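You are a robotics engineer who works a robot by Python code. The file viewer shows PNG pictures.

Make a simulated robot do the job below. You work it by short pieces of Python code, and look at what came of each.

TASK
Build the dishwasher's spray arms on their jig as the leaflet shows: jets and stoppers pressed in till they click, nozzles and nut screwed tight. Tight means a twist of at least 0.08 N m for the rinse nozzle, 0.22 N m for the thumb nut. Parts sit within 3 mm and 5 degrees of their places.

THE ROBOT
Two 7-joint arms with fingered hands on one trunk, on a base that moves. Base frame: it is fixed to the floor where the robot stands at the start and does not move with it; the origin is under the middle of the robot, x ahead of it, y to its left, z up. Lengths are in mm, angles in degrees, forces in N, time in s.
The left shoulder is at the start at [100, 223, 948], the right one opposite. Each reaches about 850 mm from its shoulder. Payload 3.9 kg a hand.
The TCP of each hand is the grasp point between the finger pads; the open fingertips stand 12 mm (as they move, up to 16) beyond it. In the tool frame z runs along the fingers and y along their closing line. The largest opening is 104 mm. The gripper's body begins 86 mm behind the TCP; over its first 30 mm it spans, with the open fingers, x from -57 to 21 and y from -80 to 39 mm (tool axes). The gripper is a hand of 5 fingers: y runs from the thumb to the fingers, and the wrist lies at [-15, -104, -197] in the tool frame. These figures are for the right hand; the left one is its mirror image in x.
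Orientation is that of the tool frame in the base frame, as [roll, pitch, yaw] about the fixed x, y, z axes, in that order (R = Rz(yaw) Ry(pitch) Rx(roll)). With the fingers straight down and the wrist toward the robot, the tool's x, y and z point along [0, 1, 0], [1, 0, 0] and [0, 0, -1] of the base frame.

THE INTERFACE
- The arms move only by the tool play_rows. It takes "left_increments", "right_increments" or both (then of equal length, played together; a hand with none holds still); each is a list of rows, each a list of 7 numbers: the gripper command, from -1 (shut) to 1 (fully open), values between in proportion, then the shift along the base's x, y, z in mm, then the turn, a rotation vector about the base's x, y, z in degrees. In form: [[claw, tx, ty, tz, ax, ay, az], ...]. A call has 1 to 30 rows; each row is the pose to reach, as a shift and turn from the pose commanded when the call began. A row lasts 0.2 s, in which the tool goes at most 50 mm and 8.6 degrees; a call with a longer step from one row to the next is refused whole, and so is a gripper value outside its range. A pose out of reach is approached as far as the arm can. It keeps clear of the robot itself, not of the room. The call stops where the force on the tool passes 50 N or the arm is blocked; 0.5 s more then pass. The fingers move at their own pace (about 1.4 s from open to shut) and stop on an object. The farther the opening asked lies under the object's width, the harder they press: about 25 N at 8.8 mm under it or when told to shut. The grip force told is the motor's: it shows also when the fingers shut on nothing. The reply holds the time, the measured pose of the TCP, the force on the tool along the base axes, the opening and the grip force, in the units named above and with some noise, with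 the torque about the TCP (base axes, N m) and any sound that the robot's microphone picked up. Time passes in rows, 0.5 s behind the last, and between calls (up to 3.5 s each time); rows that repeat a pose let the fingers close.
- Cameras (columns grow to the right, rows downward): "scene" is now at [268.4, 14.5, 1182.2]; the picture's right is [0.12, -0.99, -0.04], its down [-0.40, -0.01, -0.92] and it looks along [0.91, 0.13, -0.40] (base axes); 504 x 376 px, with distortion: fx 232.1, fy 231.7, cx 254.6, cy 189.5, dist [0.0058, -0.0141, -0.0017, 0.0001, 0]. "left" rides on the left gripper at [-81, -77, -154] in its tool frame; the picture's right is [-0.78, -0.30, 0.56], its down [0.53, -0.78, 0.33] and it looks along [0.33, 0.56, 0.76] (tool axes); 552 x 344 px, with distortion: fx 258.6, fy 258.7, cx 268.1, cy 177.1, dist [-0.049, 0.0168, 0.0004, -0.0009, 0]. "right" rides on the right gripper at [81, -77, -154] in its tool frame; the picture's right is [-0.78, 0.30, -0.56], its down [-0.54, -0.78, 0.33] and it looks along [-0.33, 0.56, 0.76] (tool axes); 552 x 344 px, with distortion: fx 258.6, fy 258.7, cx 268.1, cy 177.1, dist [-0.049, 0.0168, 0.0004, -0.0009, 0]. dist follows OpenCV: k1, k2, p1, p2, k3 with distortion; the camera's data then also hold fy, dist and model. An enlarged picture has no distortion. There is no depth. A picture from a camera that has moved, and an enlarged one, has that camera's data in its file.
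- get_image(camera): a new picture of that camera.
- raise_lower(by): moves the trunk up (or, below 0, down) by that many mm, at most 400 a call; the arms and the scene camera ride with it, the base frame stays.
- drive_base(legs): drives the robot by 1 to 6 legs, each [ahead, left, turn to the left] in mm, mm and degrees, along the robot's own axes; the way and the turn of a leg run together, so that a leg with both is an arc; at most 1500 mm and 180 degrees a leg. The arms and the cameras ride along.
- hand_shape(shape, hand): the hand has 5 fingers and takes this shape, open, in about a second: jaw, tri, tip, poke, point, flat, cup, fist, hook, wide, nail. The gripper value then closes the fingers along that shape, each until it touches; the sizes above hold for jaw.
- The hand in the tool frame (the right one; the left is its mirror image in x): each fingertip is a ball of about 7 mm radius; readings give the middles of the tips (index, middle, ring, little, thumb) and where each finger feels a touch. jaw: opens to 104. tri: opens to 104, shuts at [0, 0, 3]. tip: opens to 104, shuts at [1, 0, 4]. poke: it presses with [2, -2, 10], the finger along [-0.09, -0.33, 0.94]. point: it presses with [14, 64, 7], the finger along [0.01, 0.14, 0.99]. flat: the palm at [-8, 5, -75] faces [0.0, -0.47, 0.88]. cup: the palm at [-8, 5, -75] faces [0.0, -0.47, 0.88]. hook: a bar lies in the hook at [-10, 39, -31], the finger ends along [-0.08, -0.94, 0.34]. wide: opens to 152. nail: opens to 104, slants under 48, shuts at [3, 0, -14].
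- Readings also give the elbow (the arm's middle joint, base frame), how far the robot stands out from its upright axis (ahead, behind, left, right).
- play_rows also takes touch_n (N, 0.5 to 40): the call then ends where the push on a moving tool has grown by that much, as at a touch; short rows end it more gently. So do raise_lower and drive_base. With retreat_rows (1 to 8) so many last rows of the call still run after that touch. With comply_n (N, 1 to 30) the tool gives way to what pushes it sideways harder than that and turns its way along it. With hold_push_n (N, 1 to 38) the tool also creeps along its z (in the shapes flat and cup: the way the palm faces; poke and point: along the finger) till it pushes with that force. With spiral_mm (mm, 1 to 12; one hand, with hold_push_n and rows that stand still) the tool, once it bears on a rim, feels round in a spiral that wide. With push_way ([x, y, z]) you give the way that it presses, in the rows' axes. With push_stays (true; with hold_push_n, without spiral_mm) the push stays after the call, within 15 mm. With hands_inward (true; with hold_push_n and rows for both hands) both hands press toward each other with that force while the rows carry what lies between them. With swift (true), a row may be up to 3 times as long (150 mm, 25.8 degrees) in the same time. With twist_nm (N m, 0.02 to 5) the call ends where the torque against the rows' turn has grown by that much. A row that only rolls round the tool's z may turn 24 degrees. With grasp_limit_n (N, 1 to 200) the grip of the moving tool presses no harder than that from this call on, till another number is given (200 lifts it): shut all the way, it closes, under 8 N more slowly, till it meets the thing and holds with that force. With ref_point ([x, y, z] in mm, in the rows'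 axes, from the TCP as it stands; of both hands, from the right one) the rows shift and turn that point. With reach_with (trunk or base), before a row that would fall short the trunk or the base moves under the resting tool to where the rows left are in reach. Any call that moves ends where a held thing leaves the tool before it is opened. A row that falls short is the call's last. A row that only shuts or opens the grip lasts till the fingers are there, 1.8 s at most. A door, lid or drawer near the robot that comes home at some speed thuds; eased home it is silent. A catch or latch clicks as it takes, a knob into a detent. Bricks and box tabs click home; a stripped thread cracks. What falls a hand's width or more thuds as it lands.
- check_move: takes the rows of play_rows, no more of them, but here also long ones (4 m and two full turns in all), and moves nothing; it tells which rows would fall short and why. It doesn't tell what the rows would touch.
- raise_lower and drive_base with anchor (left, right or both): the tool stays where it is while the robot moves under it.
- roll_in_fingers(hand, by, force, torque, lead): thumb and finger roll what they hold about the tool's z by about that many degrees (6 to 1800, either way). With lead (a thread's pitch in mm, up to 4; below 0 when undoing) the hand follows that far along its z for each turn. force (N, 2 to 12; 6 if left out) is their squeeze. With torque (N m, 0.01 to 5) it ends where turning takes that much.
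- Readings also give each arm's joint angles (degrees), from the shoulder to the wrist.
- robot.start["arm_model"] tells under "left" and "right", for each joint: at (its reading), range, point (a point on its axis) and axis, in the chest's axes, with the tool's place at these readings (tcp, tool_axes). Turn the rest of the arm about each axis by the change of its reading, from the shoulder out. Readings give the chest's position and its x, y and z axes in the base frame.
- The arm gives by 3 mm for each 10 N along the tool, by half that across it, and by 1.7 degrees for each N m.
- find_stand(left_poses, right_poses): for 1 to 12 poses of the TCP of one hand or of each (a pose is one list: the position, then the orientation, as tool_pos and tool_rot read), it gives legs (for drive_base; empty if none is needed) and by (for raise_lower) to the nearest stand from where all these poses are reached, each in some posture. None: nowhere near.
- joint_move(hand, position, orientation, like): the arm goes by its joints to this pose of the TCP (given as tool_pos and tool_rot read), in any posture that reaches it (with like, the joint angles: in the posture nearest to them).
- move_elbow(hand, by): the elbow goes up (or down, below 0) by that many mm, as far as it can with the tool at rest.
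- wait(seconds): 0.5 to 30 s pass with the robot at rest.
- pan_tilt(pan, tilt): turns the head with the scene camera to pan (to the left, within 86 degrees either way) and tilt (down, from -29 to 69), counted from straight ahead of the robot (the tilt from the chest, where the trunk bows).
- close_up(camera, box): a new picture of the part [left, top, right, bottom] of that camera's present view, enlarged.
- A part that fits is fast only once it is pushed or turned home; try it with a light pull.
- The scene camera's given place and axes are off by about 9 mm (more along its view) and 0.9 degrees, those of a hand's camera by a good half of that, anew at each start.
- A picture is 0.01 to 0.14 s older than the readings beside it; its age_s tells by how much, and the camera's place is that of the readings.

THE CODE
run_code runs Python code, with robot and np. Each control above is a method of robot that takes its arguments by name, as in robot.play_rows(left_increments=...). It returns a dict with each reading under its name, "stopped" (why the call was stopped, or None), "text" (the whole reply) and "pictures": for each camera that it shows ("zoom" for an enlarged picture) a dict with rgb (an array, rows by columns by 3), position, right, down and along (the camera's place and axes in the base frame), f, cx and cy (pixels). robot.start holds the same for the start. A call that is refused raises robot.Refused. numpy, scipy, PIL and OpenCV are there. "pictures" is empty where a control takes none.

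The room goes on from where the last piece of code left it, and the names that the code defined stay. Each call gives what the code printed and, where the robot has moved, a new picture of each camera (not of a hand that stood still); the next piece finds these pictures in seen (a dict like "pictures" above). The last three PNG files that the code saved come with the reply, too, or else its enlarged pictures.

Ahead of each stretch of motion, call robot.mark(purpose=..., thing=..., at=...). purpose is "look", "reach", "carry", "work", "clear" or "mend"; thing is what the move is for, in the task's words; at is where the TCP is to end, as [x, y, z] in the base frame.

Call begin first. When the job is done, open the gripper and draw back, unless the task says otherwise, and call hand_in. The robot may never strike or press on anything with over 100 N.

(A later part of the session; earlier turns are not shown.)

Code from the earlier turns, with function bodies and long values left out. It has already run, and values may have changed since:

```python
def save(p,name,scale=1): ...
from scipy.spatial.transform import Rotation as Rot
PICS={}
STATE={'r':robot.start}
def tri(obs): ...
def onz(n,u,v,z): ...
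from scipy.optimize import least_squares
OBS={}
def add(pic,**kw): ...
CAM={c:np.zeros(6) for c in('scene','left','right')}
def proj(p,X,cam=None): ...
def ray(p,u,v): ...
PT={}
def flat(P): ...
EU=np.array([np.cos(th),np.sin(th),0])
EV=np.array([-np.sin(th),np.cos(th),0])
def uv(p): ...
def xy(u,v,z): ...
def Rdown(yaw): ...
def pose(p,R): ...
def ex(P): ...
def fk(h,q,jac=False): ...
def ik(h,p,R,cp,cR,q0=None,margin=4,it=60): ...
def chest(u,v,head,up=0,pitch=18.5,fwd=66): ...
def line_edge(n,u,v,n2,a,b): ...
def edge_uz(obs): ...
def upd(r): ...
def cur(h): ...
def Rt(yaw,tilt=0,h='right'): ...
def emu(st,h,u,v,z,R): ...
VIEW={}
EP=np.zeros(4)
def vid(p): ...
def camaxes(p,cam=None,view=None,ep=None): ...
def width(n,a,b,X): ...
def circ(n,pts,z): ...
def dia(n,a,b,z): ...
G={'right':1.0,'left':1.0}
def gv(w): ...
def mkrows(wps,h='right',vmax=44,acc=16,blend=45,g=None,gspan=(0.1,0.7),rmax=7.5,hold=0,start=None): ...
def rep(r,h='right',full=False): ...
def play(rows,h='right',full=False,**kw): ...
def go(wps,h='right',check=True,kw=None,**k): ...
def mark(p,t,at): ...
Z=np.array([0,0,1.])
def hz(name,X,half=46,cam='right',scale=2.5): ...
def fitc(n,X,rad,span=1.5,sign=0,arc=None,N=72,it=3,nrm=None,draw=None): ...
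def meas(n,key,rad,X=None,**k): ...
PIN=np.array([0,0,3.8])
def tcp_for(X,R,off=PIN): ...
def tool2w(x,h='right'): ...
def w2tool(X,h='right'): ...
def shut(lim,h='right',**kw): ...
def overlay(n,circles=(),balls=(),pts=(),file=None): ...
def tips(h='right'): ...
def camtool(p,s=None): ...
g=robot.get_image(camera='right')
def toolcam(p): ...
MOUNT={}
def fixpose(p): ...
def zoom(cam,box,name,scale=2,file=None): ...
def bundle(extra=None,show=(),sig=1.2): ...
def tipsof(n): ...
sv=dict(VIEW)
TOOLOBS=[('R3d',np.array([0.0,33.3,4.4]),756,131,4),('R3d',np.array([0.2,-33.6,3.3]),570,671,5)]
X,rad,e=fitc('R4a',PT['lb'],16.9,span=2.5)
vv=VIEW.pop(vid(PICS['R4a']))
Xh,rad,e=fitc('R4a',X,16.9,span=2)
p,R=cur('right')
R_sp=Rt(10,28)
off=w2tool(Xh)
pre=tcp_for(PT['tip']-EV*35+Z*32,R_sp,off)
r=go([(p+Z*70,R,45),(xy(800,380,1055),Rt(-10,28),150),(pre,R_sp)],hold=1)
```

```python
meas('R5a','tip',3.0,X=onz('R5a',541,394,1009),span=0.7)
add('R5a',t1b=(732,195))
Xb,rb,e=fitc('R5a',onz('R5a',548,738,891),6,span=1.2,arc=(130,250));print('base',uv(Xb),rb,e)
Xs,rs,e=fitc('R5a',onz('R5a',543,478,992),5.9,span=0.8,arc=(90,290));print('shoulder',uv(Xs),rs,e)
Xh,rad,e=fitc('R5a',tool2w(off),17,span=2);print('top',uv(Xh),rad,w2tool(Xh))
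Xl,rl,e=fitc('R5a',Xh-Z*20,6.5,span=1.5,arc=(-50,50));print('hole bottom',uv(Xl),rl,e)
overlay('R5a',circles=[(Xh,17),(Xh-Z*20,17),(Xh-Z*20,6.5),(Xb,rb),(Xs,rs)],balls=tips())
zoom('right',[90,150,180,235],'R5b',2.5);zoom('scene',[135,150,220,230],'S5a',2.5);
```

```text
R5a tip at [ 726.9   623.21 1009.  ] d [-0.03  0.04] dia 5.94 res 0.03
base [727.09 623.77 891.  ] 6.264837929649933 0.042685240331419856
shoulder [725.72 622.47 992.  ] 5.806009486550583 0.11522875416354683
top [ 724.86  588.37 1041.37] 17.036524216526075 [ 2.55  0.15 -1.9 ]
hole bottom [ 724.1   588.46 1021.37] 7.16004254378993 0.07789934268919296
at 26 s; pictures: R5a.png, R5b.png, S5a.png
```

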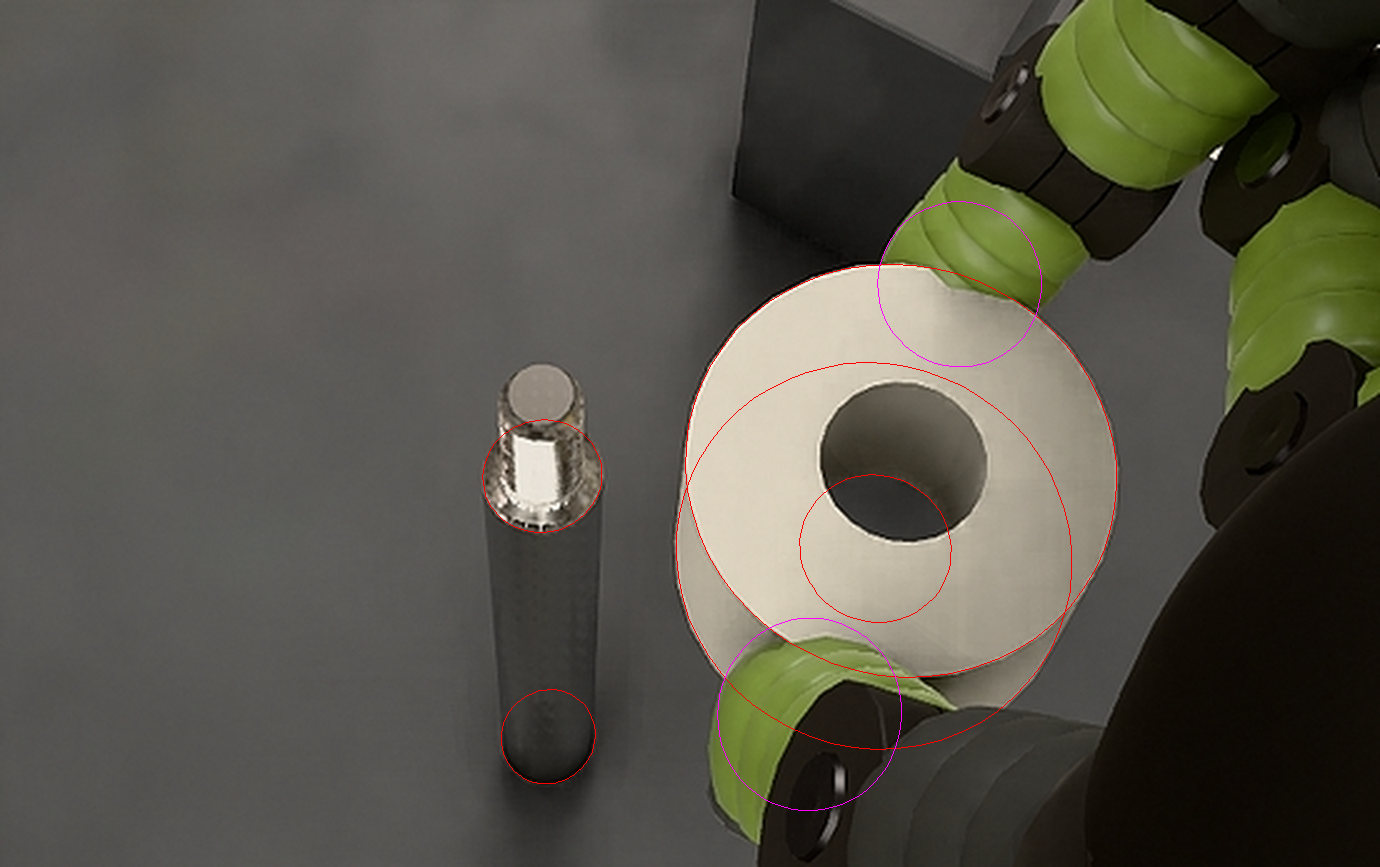

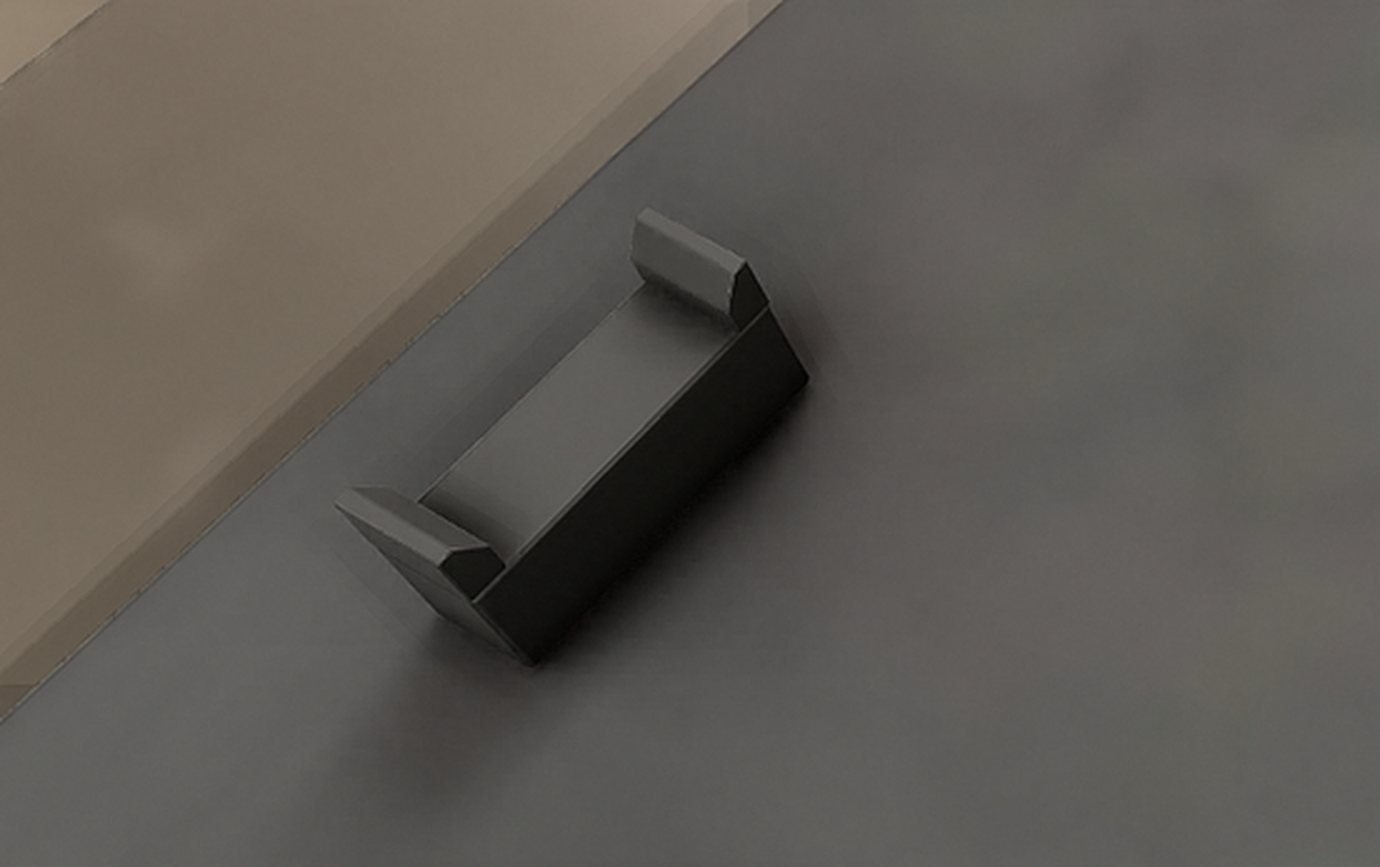

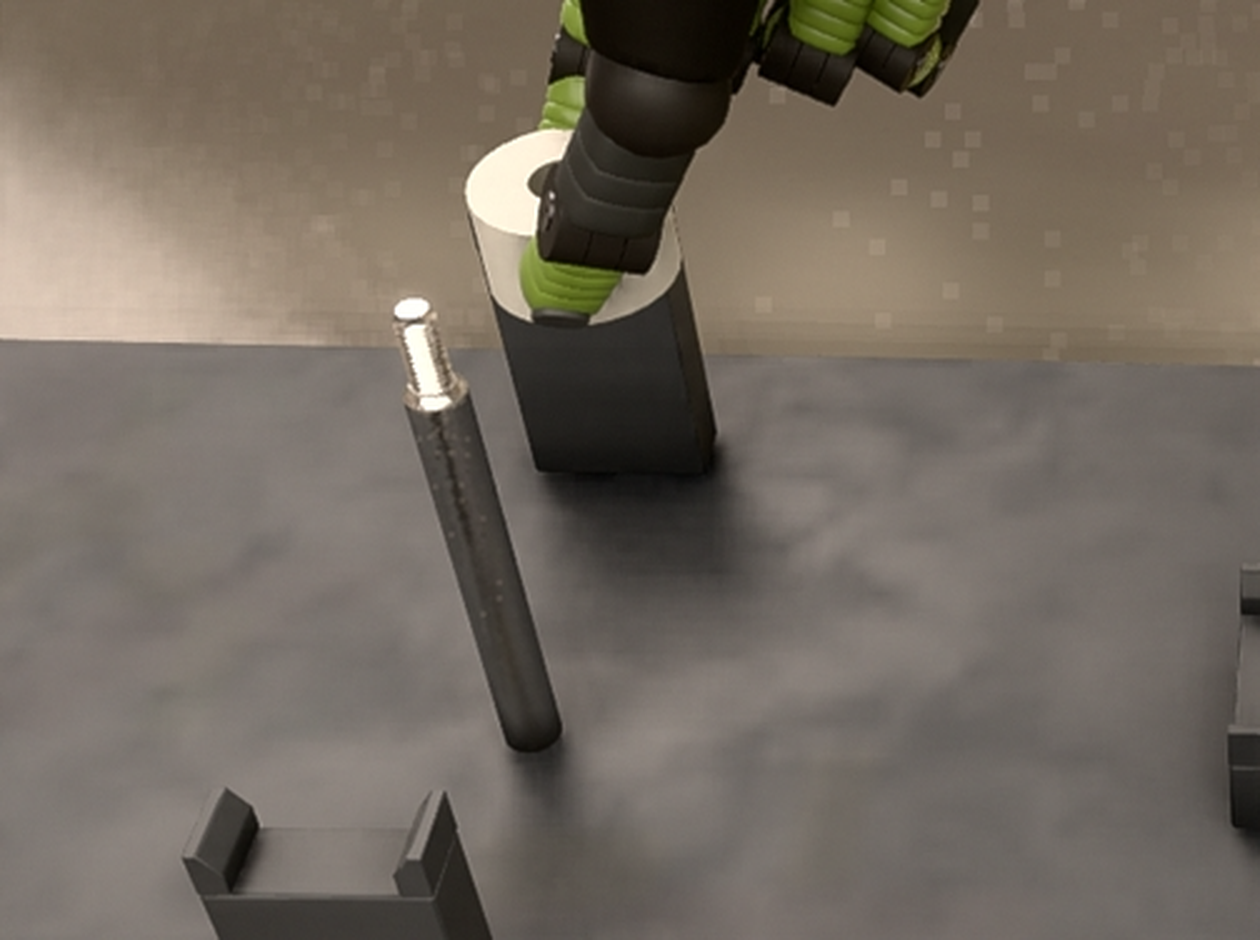

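```python
add('R5b',c2a=(333,503),c2d=(648,208),c2e=(745,259),c2c=(532,665));add('S5a',tip=(412,308),t1b=(537,471),t2t=(226,788),t2u=(443,790))
SP=xy(726.9,623.3,0);off=w2tool(Xh)
p,R=cur('right')
a=tcp_for(SP+Z*1036,R_sp,off);b=tcp_for(SP+Z*1032,R_sp,off)
r=go([(a,R_sp,5),(b,R_sp)],vmax=14,acc=6)
print('top',uv(tool2w(off)))
e_=tcp_for(SP+Z*908,R_sp,off)
r=go([(e_*[1,1,0]+Z*b[2]-Z*6,R_sp,3),(e_,R_sp)],vmax=5,acc=3,kw=dict(touch_n=6))
print('top',uv(tool2w(off)))
hz('R6a',tool2w(off),75);hz('S6a',tool2w(off)+Z*40,50,cam='scene');
```

```text
t=27.7 uvz [ 727.09  620.44 1027.7 ] rot [179.8, -28.2, 88.3] F [-0.3, 0.0, -0.2] T [0.01, 0.02, 0.0] gap 27.9 gf 14.3 stop: None {'right_touch': [[-0.6, 16.5, 2.9], None, None, None, [0.9, -15.2, 3.7]], "right joints allow a turn about the tool's z of": [130.0, -50.0]}
  tips [-0.4, 19.9, 4.3] [1.2, -19.5, 3.5] q [117.5, 41.3, -105.1, 109.3, 65.8, -59.8, 106.2] elbow [ 641.47  196.06 1216.7 ] chest [275.5, 385.8, 1123.6]
top [ 727.    621.79 1030.57]
t=33.3 uvz [727.28 622.01 908.8 ] rot [179.8, -27.7, 88.5] F [-0.1, -1.7, 4.0] T [0.01, 0.02, 0.05] gap 28.1 gf 13.7 stop: None {'right_touch': [[0.0, 16.1, 3.3], None, None, None, [0.2, -15.5, 3.5]], "right joints allow a turn about the tool's z of": [110.0, -360.0]}
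  tips [-0.2, 19.7, 3.0] [-0.1, -20.2, 3.4] q [104.2, 40.3, -110.0, 110.0, 46.4, -54.6, 116.9] elbow [ 654.68  206.25 1153.7 ] chest [276.1, 386.9, 1123.5]
top [727.17 623.38 911.66]
at 33 s; pictures: scene, right, R6a.png, S6a.png
```

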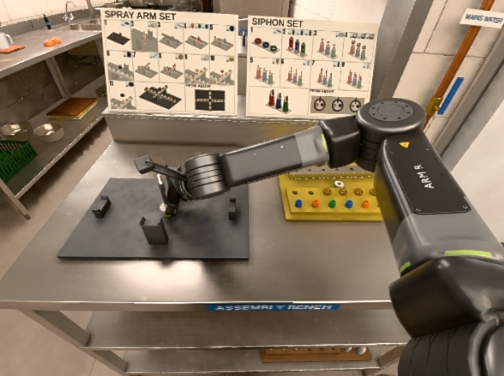

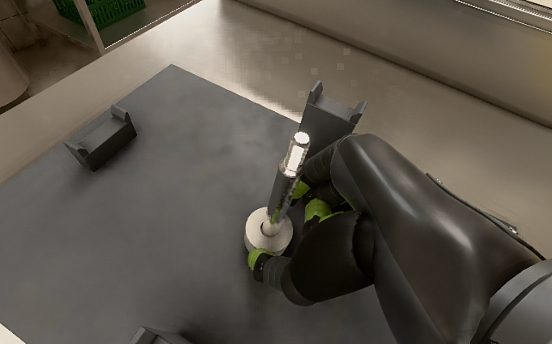

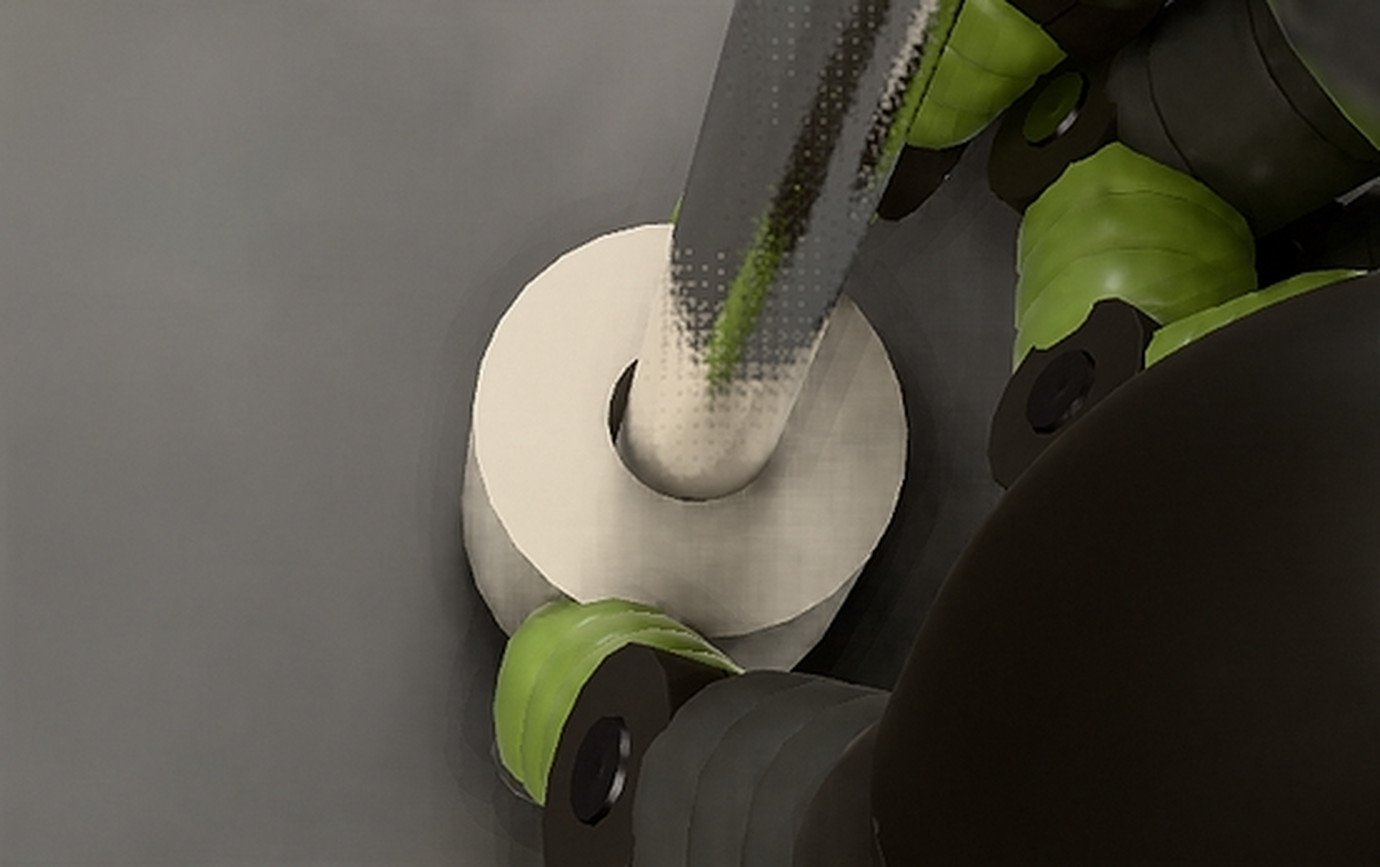

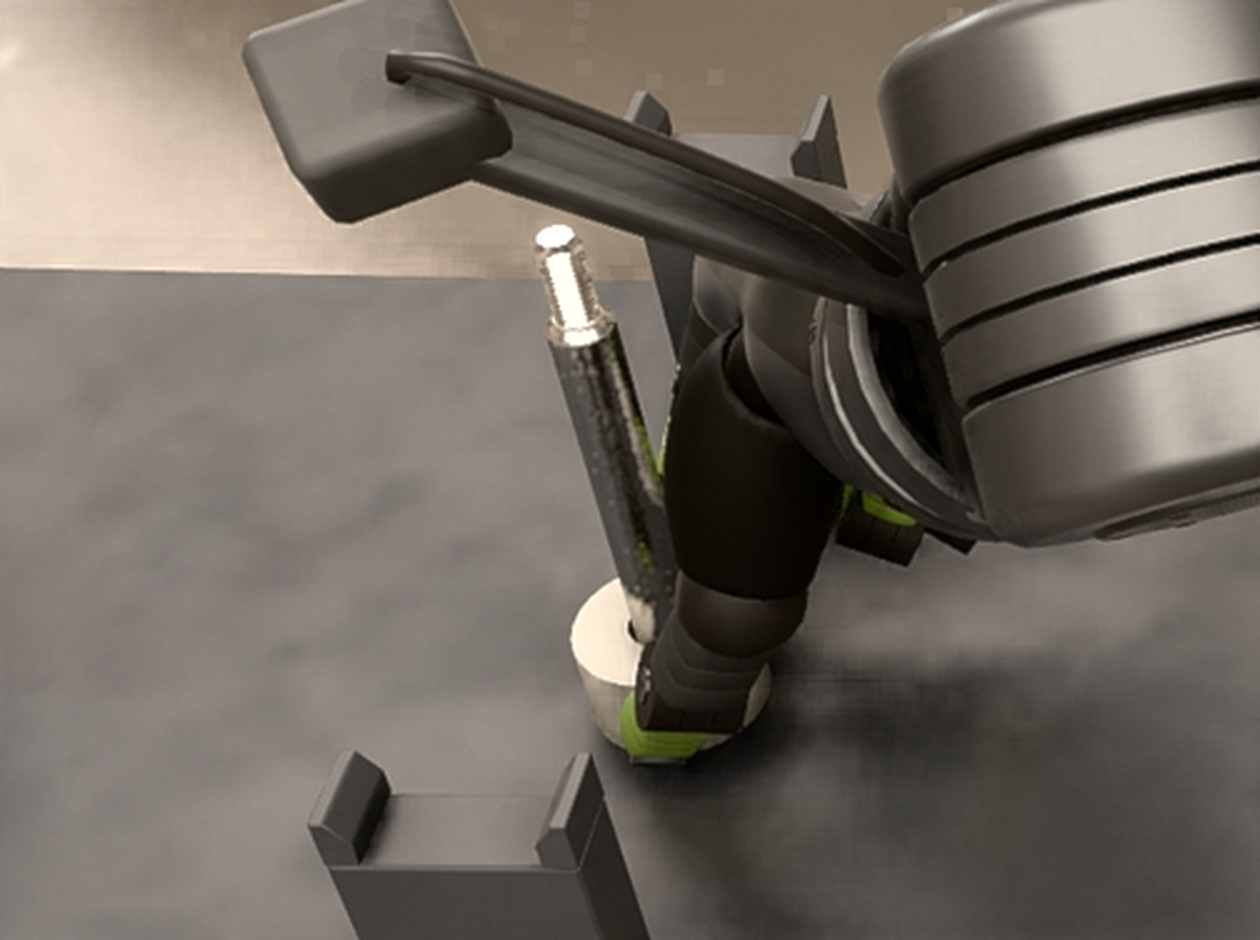

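```python
hz('R6b',PT['tip'],50,scale=2.5);meas('R6b','tip',2.97,X=SP+Z*1009,span=0.9)
print('bush',uv(fitc('R6a',tool2w(off),17,span=2)[0]))
_=bundle(ex,show=('tip','w5','w1','w9','c1a','c1c','c2a','c2e','pl1'))
def release(w,h='right'):return play([[gv(w),0,0,0,0,0,0]],h)
p,R=cur('right')
wd=PT['w9']-PT['w1'];wd[2]=0;wd/=np.linalg.norm(wd);wyaw=np.degrees(np.arctan2(uv(wd)[1],uv(wd)[0]))+90;print('wash yaw',wyaw)
R_w=Rt(wyaw,18);Xg=PT['w5']+wd*12-Z*7
mark('clear','lower bush',p-EV*60+Z*70)
release(50)
mark('reach','wash arm',tcp_for(Xg,R_w))
r=go([(p-EV*50+Z*85,R,50),(xy(860,180,1000),R_w,100),(tcp_for(Xg+Z*52,R_w),R_w)])
r=upd(robot.hand_shape(shape='jaw',hand='right'));G['right']=1.0;rep(r,full=True)
zoom('right',[0,100,330,344],'R7a',2.5);
```

```text
R6b tip at [ 727.45  622.37 1009.  ] d [ 0.55 -0.93] dia 6.04 res 0.0
bush [727.15 623.27 911.66]
w1 [882.41 277.85 912.35] [0.9 0.3 0.3 0.4]
w5 [895.27  97.58 912.22] [0.8 0.9 0.4 1.1 0.7]
w9 [908.51 -83.02 912.05] [0.3 0.5 0.2 0.5 0.2]
tip [ 726.64  622.45 1008.91] [1.8 0.6 0.6 2.4 1.3 1.4 0.4 0.5 0.1]
c1a [700.54 471.77 922.34] [1.3 1.  0.7 3.6 1.8]
c1c [749.41 455.58 922.69] [1.3 1.1 1.3 1.2 1. ]
pl1 [596.06 425.01 891.8 ] [4.5 0.9 1.3 1.4 0.9]
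c2a [703.07 789.43 923.22] [2.5 1.4 1.3 1.1]
c2e [752.71 773.86 922.29] [1.5 3.2 1.  2.2]
sd right [0.42 0.44 1.03 0.08 0.07 0.07]
{'scene': array([ 8.24, -1.87, -3.09,  0.45,  0.73,  0.27]), 'left': array([ 2.11, -2.82,  5.33,  0.05,  0.27,  0.12]), 'right': array([ 0.83, -4.71,  1.29, -0.29, -0.82,  0.07])} [ 0.4   0.81  0.16 -0.08] 98.7
wash yaw 4.136483435056505
t=35.0 uvz [727.62 622.79 905.3 ] rot [179.9, -27.6, 88.5] F [0.3, 0.4, 0.4] T [0.0, -0.01, 0.01] gap 49.4 gf 0.0 stop: None {'left_mean force': [-0.19, 0.17, -0.1], 'right_mean force': [0.2, -0.18, 1.34], "right joints allow a turn about the tool's z of": [110.0, -360.0]}
t=39.3 uvz [895.9   83.92 961.  ] rot [-179.9, -18.3, 82.4] F [-0.3, 1.0, -0.3] T [0.02, -0.02, 0.05] gap 49.4 gf 0.2 stop: None {"right joints allow a turn about the tool's z of": [120.0, -60.0]}
  tips [0.5, 31.5, 4.0] [0.2, -32.3, 2.5] q [112.1, 92.6, -100.7, 73.6, 100.7, -57.2, 8.3] elbow [ 496.73  -27.64 1118.9 ] chest [276.6, 385.1, 1121.5]
t=40.2 uvz [895.88  84.02 960.8 ] rot [-179.9, -18.3, 82.4] F [-0.5, 0.4, 0.7] T [-0.02, -0.01, 0.0] gap 97.7 gf 0.1 stop: None {}
  tips [5.7, 57.8, 3.2] [-0.5, -58.4, 1.6] q [112.0, 92.5, -100.8, 73.5, 100.8, -57.2, 8.3] elbow [ 496.73  -27.64 1118.9 ] chest [276.6, 385.0, 1121.5]
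at 40 s; pictures: scene, right, R6b.png, R7a.png
```

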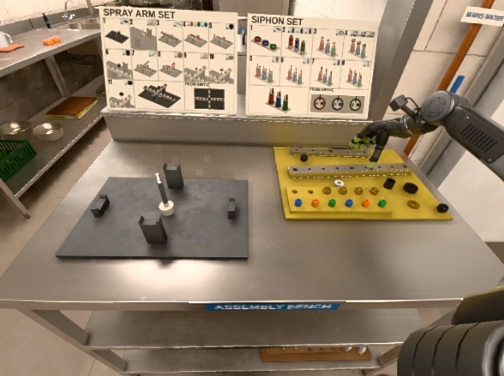

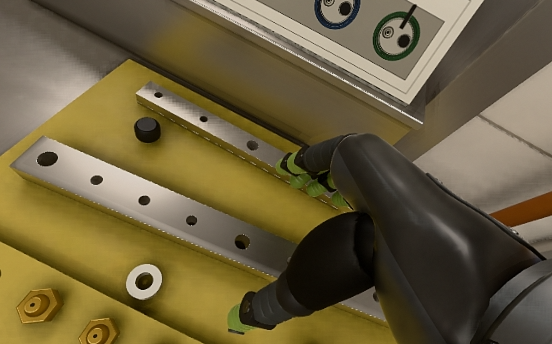

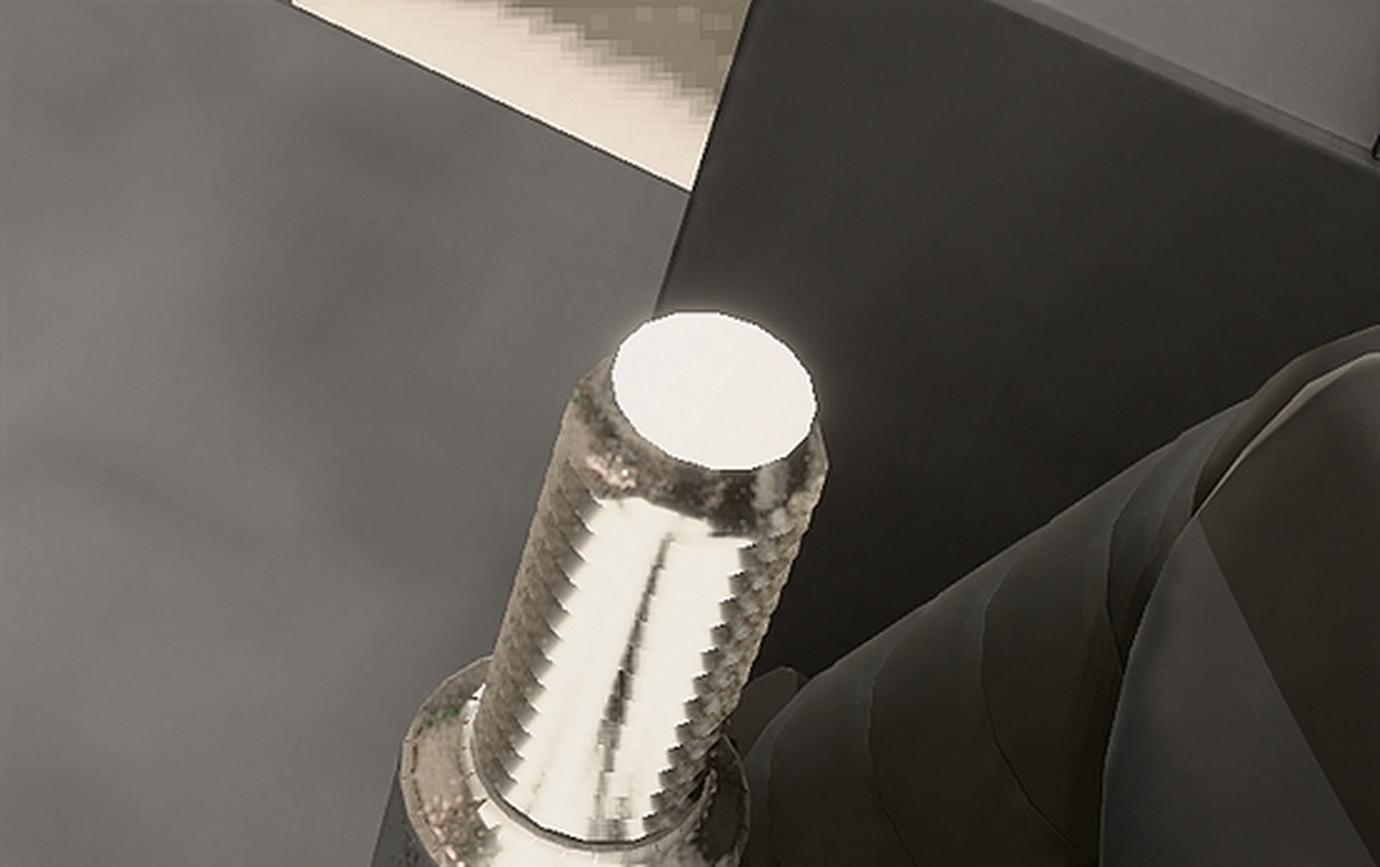

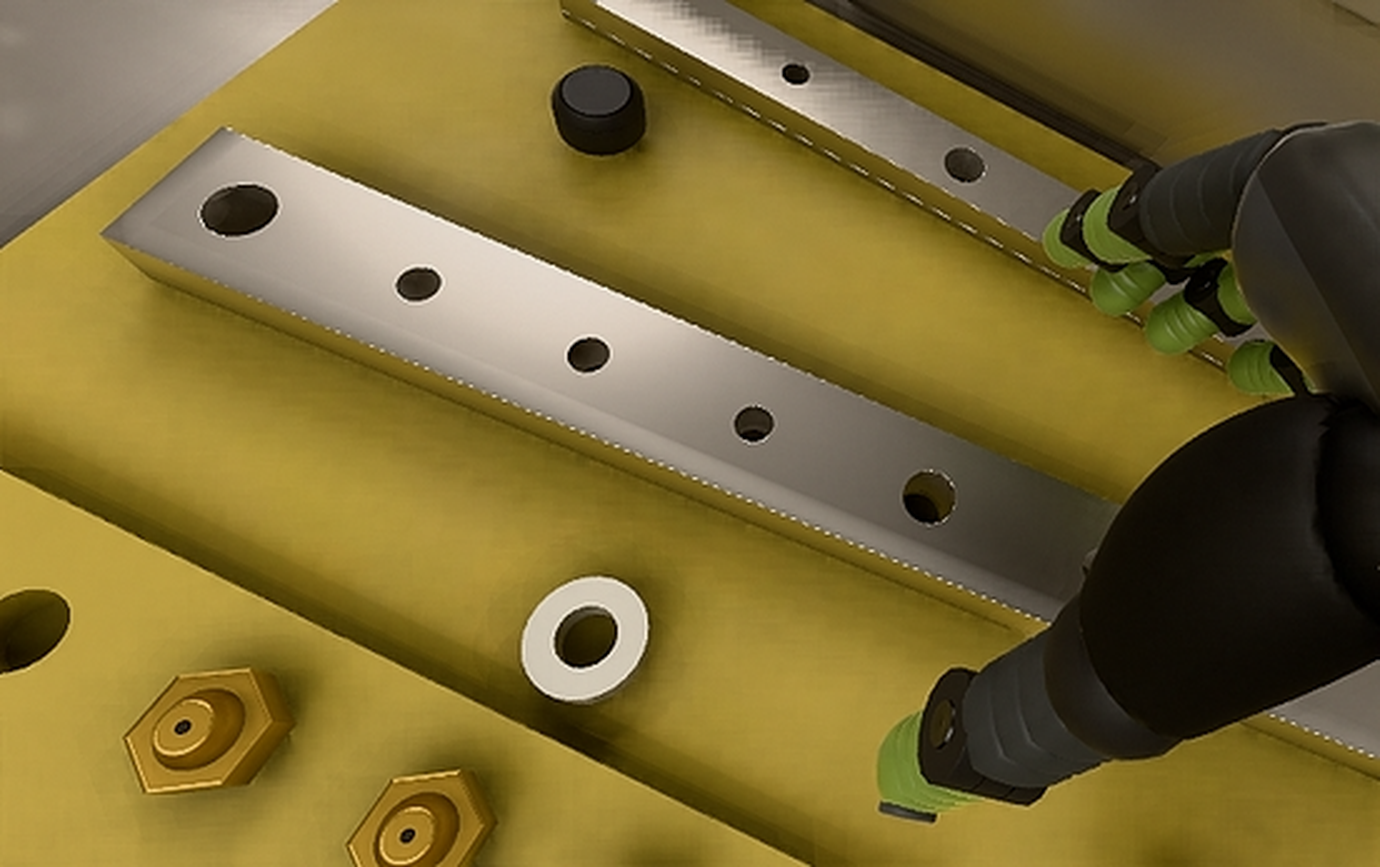

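```python
RAD={'w1':7.45,'w9':7.45,'w5':6.5,'r3':6.5,'ub':13,'s1':8.7,'s2':8.7,'h1':7.6,'h2':7.6,'lb':17,'sp':6.5,'wa':6.5,'nut':4.3,'tip':3.0}
for k in 'w2 w3 w4 w6 w7 w8'.split():RAD[k]=4.5
for k in 'r1 r2 r4 r5'.split():RAD[k]=4.3
for k in 'j1 j2 j3 j4 j5 j6'.split():RAD[k]=2.5
for k in 'n1 n2 n3 n4'.split():RAD[k]=1.3
def hzq(name,X,half=46,cam='right',file=''):
    p=dict(robot.get_image(camera=cam)['pictures'][cam]);p['cam']=cam;p['state']=STATE['r'];fixpose(p);c=proj(p,X);H,W=p['rgb'].shape[:2]
    if 'dist' in p:
        n_=(c-[p['cx'],p['cy']])/p['f'];r2=n_@n_;c=n_*(1+p['dist'][0]*r2+p['dist'][1]*r2*r2)*p['f']+[p['cx'],p['cy']]
    hh=half*H/W;c=np.clip(c,[half,hh],[W-half,H-hh])
    return zoom(cam,[float(c[0]-half),float(c[1]-hh),float(c[0]+half),float(c[1]+hh)],name,2.5,file)
def hz(name,X,half=46,cam='right'):return hzq(name,X,half,cam,None)
def survey(tag,keys,span=1.6):
    for k in keys:
        hzq(tag+k,PT[k],50);meas(tag+k,k,RAD[k],span=min(span,RAD[k]*0.75))
survey('R7',['w1','w2','w3','w4','w5','r1','r2','r3','ub','s1'])
add('R7a',n1=(182.5,726.5),n2=(407.5,835.5))
_=bundle(ex,show=('tip','w5','w1','w9','r1','r3','r5','n1','ub','s1'))
```

```text
R7w1 w1 at [882.22 275.73 912.35] d [-0.19 -2.12] dia 14.91 res 0.03
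R7w2 w2 at [885.45 231.1  912.38] d [ 0.05 -1.9 ] dia 9.43 res 0.03
R7w3 w3 at [888.61 187.48 912.37] d [ 0.05 -1.79] dia 9.41 res 0.03
R7w4 w4 at [891.77 143.85 912.34] d [ 0.12 -1.42] dia 9.34 res 0.03
R7w5 w5 at [895.37  96.23 912.22] d [ 0.1  -1.35] dia 13.59 res 0.05
R7r1 r1 at [1002.66  251.09  906.28] d [-0.61 -1.98] dia 8.81 res 0.03
R7r2 r2 at [1001.35  193.39  906.27] d [-0.26 -1.75] dia 8.78 res 0.03
R7r3 r3 at [999.97 131.74 906.25] d [-0.27 -1.33] dia 13.5 res 0.04
R7ub ub at [834.87 151.91 902.32] d [ 0.51 -1.52] dia 25.8 res 0.03
R7s1 s1 at [958.31 233.98 911.96] d [-0.79 -1.37] dia 18.22 res 0.1
n1 [793.36 202.34 918.45] [0.6 0.3 0.3 0.2 0.6 0.7]
w1 [882.79 277.49 911.49] [1.2 0.3 0.1 0.1 0.2]
r1 [1003.85  252.72  905.37] [0.8 0.5 0.4 0.3 0.2]
ub [835.19 153.   901.19] [0.9 0.7 0.8 0.7 0.5 0.1]
w5 [895.93  97.06 911.24] [0.9 0.8 0.4 1.3 0.6 0.2]
r3 [1000.94  132.72  905.32] [0.4 0.4 0.6 0.1]
s1 [958.9  235.14 911.6 ] [0.3 2.1 1.2 0.5]
r5 [997.83  13.03 905.39] [0.5 0.2 0.8 0.8 0.2 0.1]
w9 [908.7  -83.47 911.25] [0.2 0.2 0.2 0.5 0.3]
tip [ 727.13  622.51 1008.21] [1.9 0.7 0.7 2.3 1.4 1.4 0.4 0.5 0.1]
sd right [0.4  0.42 0.99 0.07 0.07 0.06]
{'scene': array([ 8.44, -1.53, -2.73,  0.45,  0.72,  0.29]), 'left': array([ 2.09, -2.85,  5.7 ,  0.05,  0.26,  0.14]), 'right': array([ 0.92, -4.73,  1.74, -0.27, -0.85,  0.09])} [ 0.21 -0.08 -0.05 -0.06] 104.2
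at 40 s; pictures: 209_zoom.png, 211_zoom.png, 213_zoom.png
```

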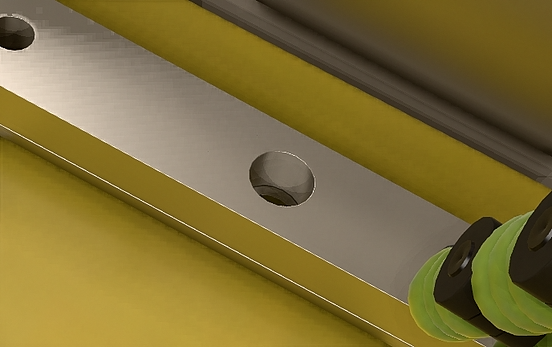

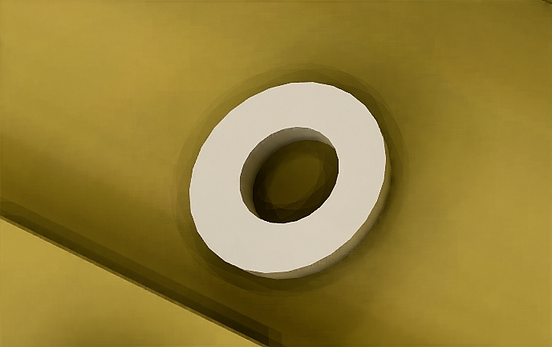

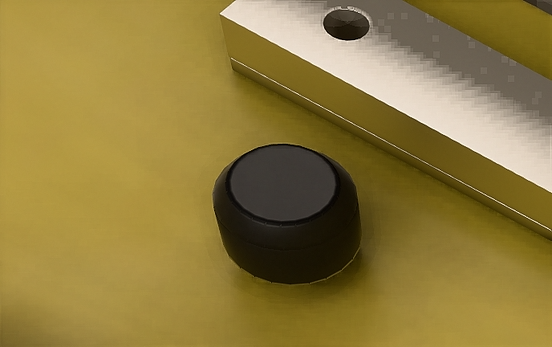

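```python
wd=PT['w9']-PT['w1'];wd[2]=0;wd/=np.linalg.norm(wd);wyaw=np.degrees(np.arctan2(uv(wd)[1],uv(wd)[0]))+90
R_w=Rt(wyaw,18);Xg=xy(895.6,96.6,911.5)+wd*12-Z*7.3
mark('reach','wash arm',tcp_for(Xg,R_w))
r=go([(tcp_for(Xg,R_w),R_w)],vmax=12,acc=5,g=gv(54),gspan=(0,0.6),hold=1)
r=shut(200);print(STATE['r']['right_fingertips'])
WK=['w1','w2','w3','w4','w5']
for k in WK:
    hzq('R8'+k,PT[k],50);X,rad,e=fitc('R8'+k,PT[k],RAD[k],span=2);print(k,uv(X),uv(X-PT[k])[:2],2*rad,e)
zoom('right',[0,100,400,344],'R8a',2.5);
```

```text
t=42.1 uvz [895.5   84.86 907.6 ] rot [-179.8, -17.9, 82.5] F [-0.1, -0.2, -0.1] T [0.03, 0.0, 0.01] gap 53.3 gf 0.1 stop: None {"right joints allow a turn about the tool's z of": [120.0, -60.0]}
  tips [6.5, 32.8, 4.6] [0.3, -34.4, 3.3] q [106.1, 92.4, -105.2, 73.4, 105.3, -47.8, 5.4] elbow [ 497.3   -28.95 1114.2 ] chest [276.6, 385.1, 1121.5]
t=43.9 uvz [895.42  84.74 907.8 ] rot [-179.8, -17.9, 82.6] F [-1.0, 0.9, -0.2] T [0.0, -0.04, 0.08] gap 26.2 gf 25.0 stop: None {'left_mean force': [-0.17, 0.01, -0.02], 'right_mean force': [0.2, 0.01, 0.06], 'right_touch': [[6.2, 17.2, 4.5], [-10.1, 16.0, 4.7], [-28.1, 15.8, -0.5], [-42.0, 15.4, -12.0], [-0.3, -18.7, 2.3]], "right joints allow a turn about the tool's z of": [120.0, -60.0]}
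  tips [5.2, 20.6, 4.6] [-0.3, -23.9, 2.9] q [106.2, 92.4, -105.2, 73.4, 105.5, -47.8, 5.1] elbow [ 497.3   -28.95 1114.2 ] chest [276.6, 385.0, 1121.5]
[[5.2, 20.6, 4.6], [-11.3, 21.8, 4.1], [-27.3, 20.2, -0.3], [-42.9, 21.0, -11.5], [-0.3, -23.9, 2.9]]
w1 [883.03 278.21 911.49] [0.24 0.73] 14.969911242960478 0.04061673678991032
w2 [885.53 233.3  911.41] [-0.5   0.67] 9.517770771834233 0.030658459227857815
w3 [887.96 189.33 911.35] [-1.25  0.56] 9.506778286556509 0.0293206854117547
w4 [890.35 145.38 911.37] [-1.98  0.51] 9.453339881390447 0.02940764203152179
w5 [893.15  97.41 911.24] [-2.78  0.35] 13.678874361397671 0.02921876943883076
at 44 s; pictures: scene, right, R8a.png
```

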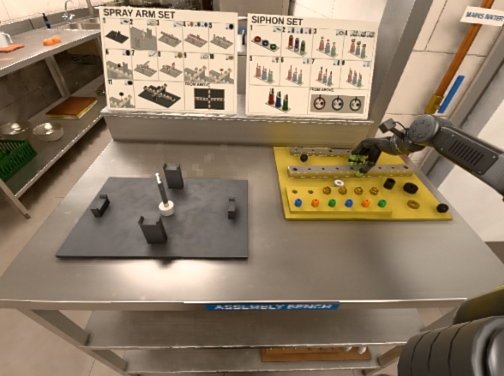

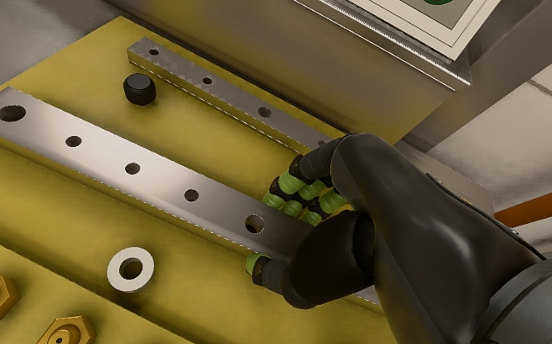

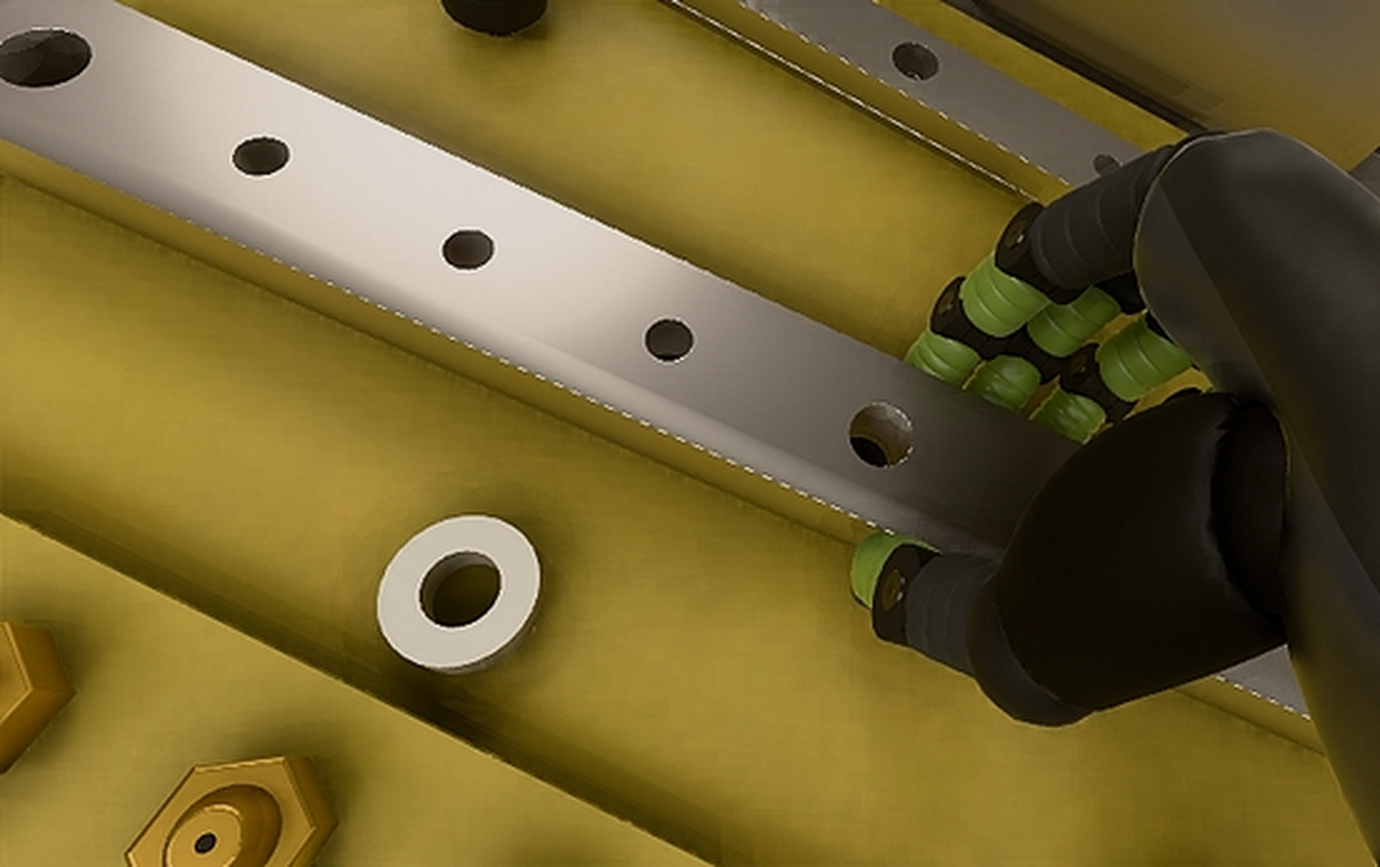

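```python
WT={k:w2tool(fitc('R8'+k,PT[k]*[1,1,0]+Z*911.35,RAD[k],span=2.5)[0]) for k in WK}
p,R=cur('right');d=R.apply(WT['w1']-WT['w5']);d/=np.linalg.norm(d);yaw_now=np.degrees(np.arctan2(uv(d)[1],uv(d)[0]))-90
JY=np.degrees(np.arctan2(-(uv(PT['c2a']+PT['c2e'])[0]-uv(PT['c1a']+PT['c1c'])[0])/2,318));print(yaw_now,JY,{k:np.linalg.norm(WT[k]-WT['w5']) for k in WK})
R_wp=Rot.from_euler('z',JY-yaw_now,degrees=True)*R
SP=xy(727.1,622.9,0)
pre=tcp_for(SP+EU*25-EV*12+Z*(1009+12+22),R_wp,WT['w5'])
mark('carry','wash arm',tcp_for(SP+Z*934,R_wp,WT['w5']))
r=go([(p+Z*135,R,70),(pre,R_wp)],vmax=36,acc=10,hold=2)
zoom('right',[0,100,400,344],'R9a',2.5);hz('S9a',tool2w(WT['w5']),125,cam='scene');hz('R9b',PT['tip'],60);
```

```text
3.1697786451243104 -0.5188591005392433 {'w1': np.float64(181.19796382115118), 'w2': np.float64(136.13312654437095), 'w3': np.float64(92.05497150033679), 'w4': np.float64(48.03882906120658), 'w5': np.float64(0.0)}
t=49.7 uvz [ 753.42  595.86 1041.  ] rot [-179.8, -18.1, 79.0] F [-0.9, 0.2, -3.4] T [-0.01, 0.02, 0.01] gap 24.7 gf 25.3 stop: None {'left_mean force': [-0.1, 0.14, 0.14], 'right_mean force': [-0.1, 0.09, -3.65], 'right_touch': [[4.6, 17.6, 3.8], [-11.3, 16.0, 3.3], [-27.6, 15.5, 0.2], [-41.5, 13.3, -11.9], [0.3, -18.7, 3.5]], "right joints allow a turn about the tool's z of": [120.0, -190.0]}
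  tips [5.3, 21.5, 3.4] [-0.3, -23.9, 2.9] q [114.6, 38.1, -95.9, 103.1, 68.0, -79.2, 101.4] elbow [ 646.79  216.25 1206.7 ] chest [278.1, 385.3, 1119.2]
at 50 s; pictures: scene, right, R9a.png, S9a.png, R9b.png
```

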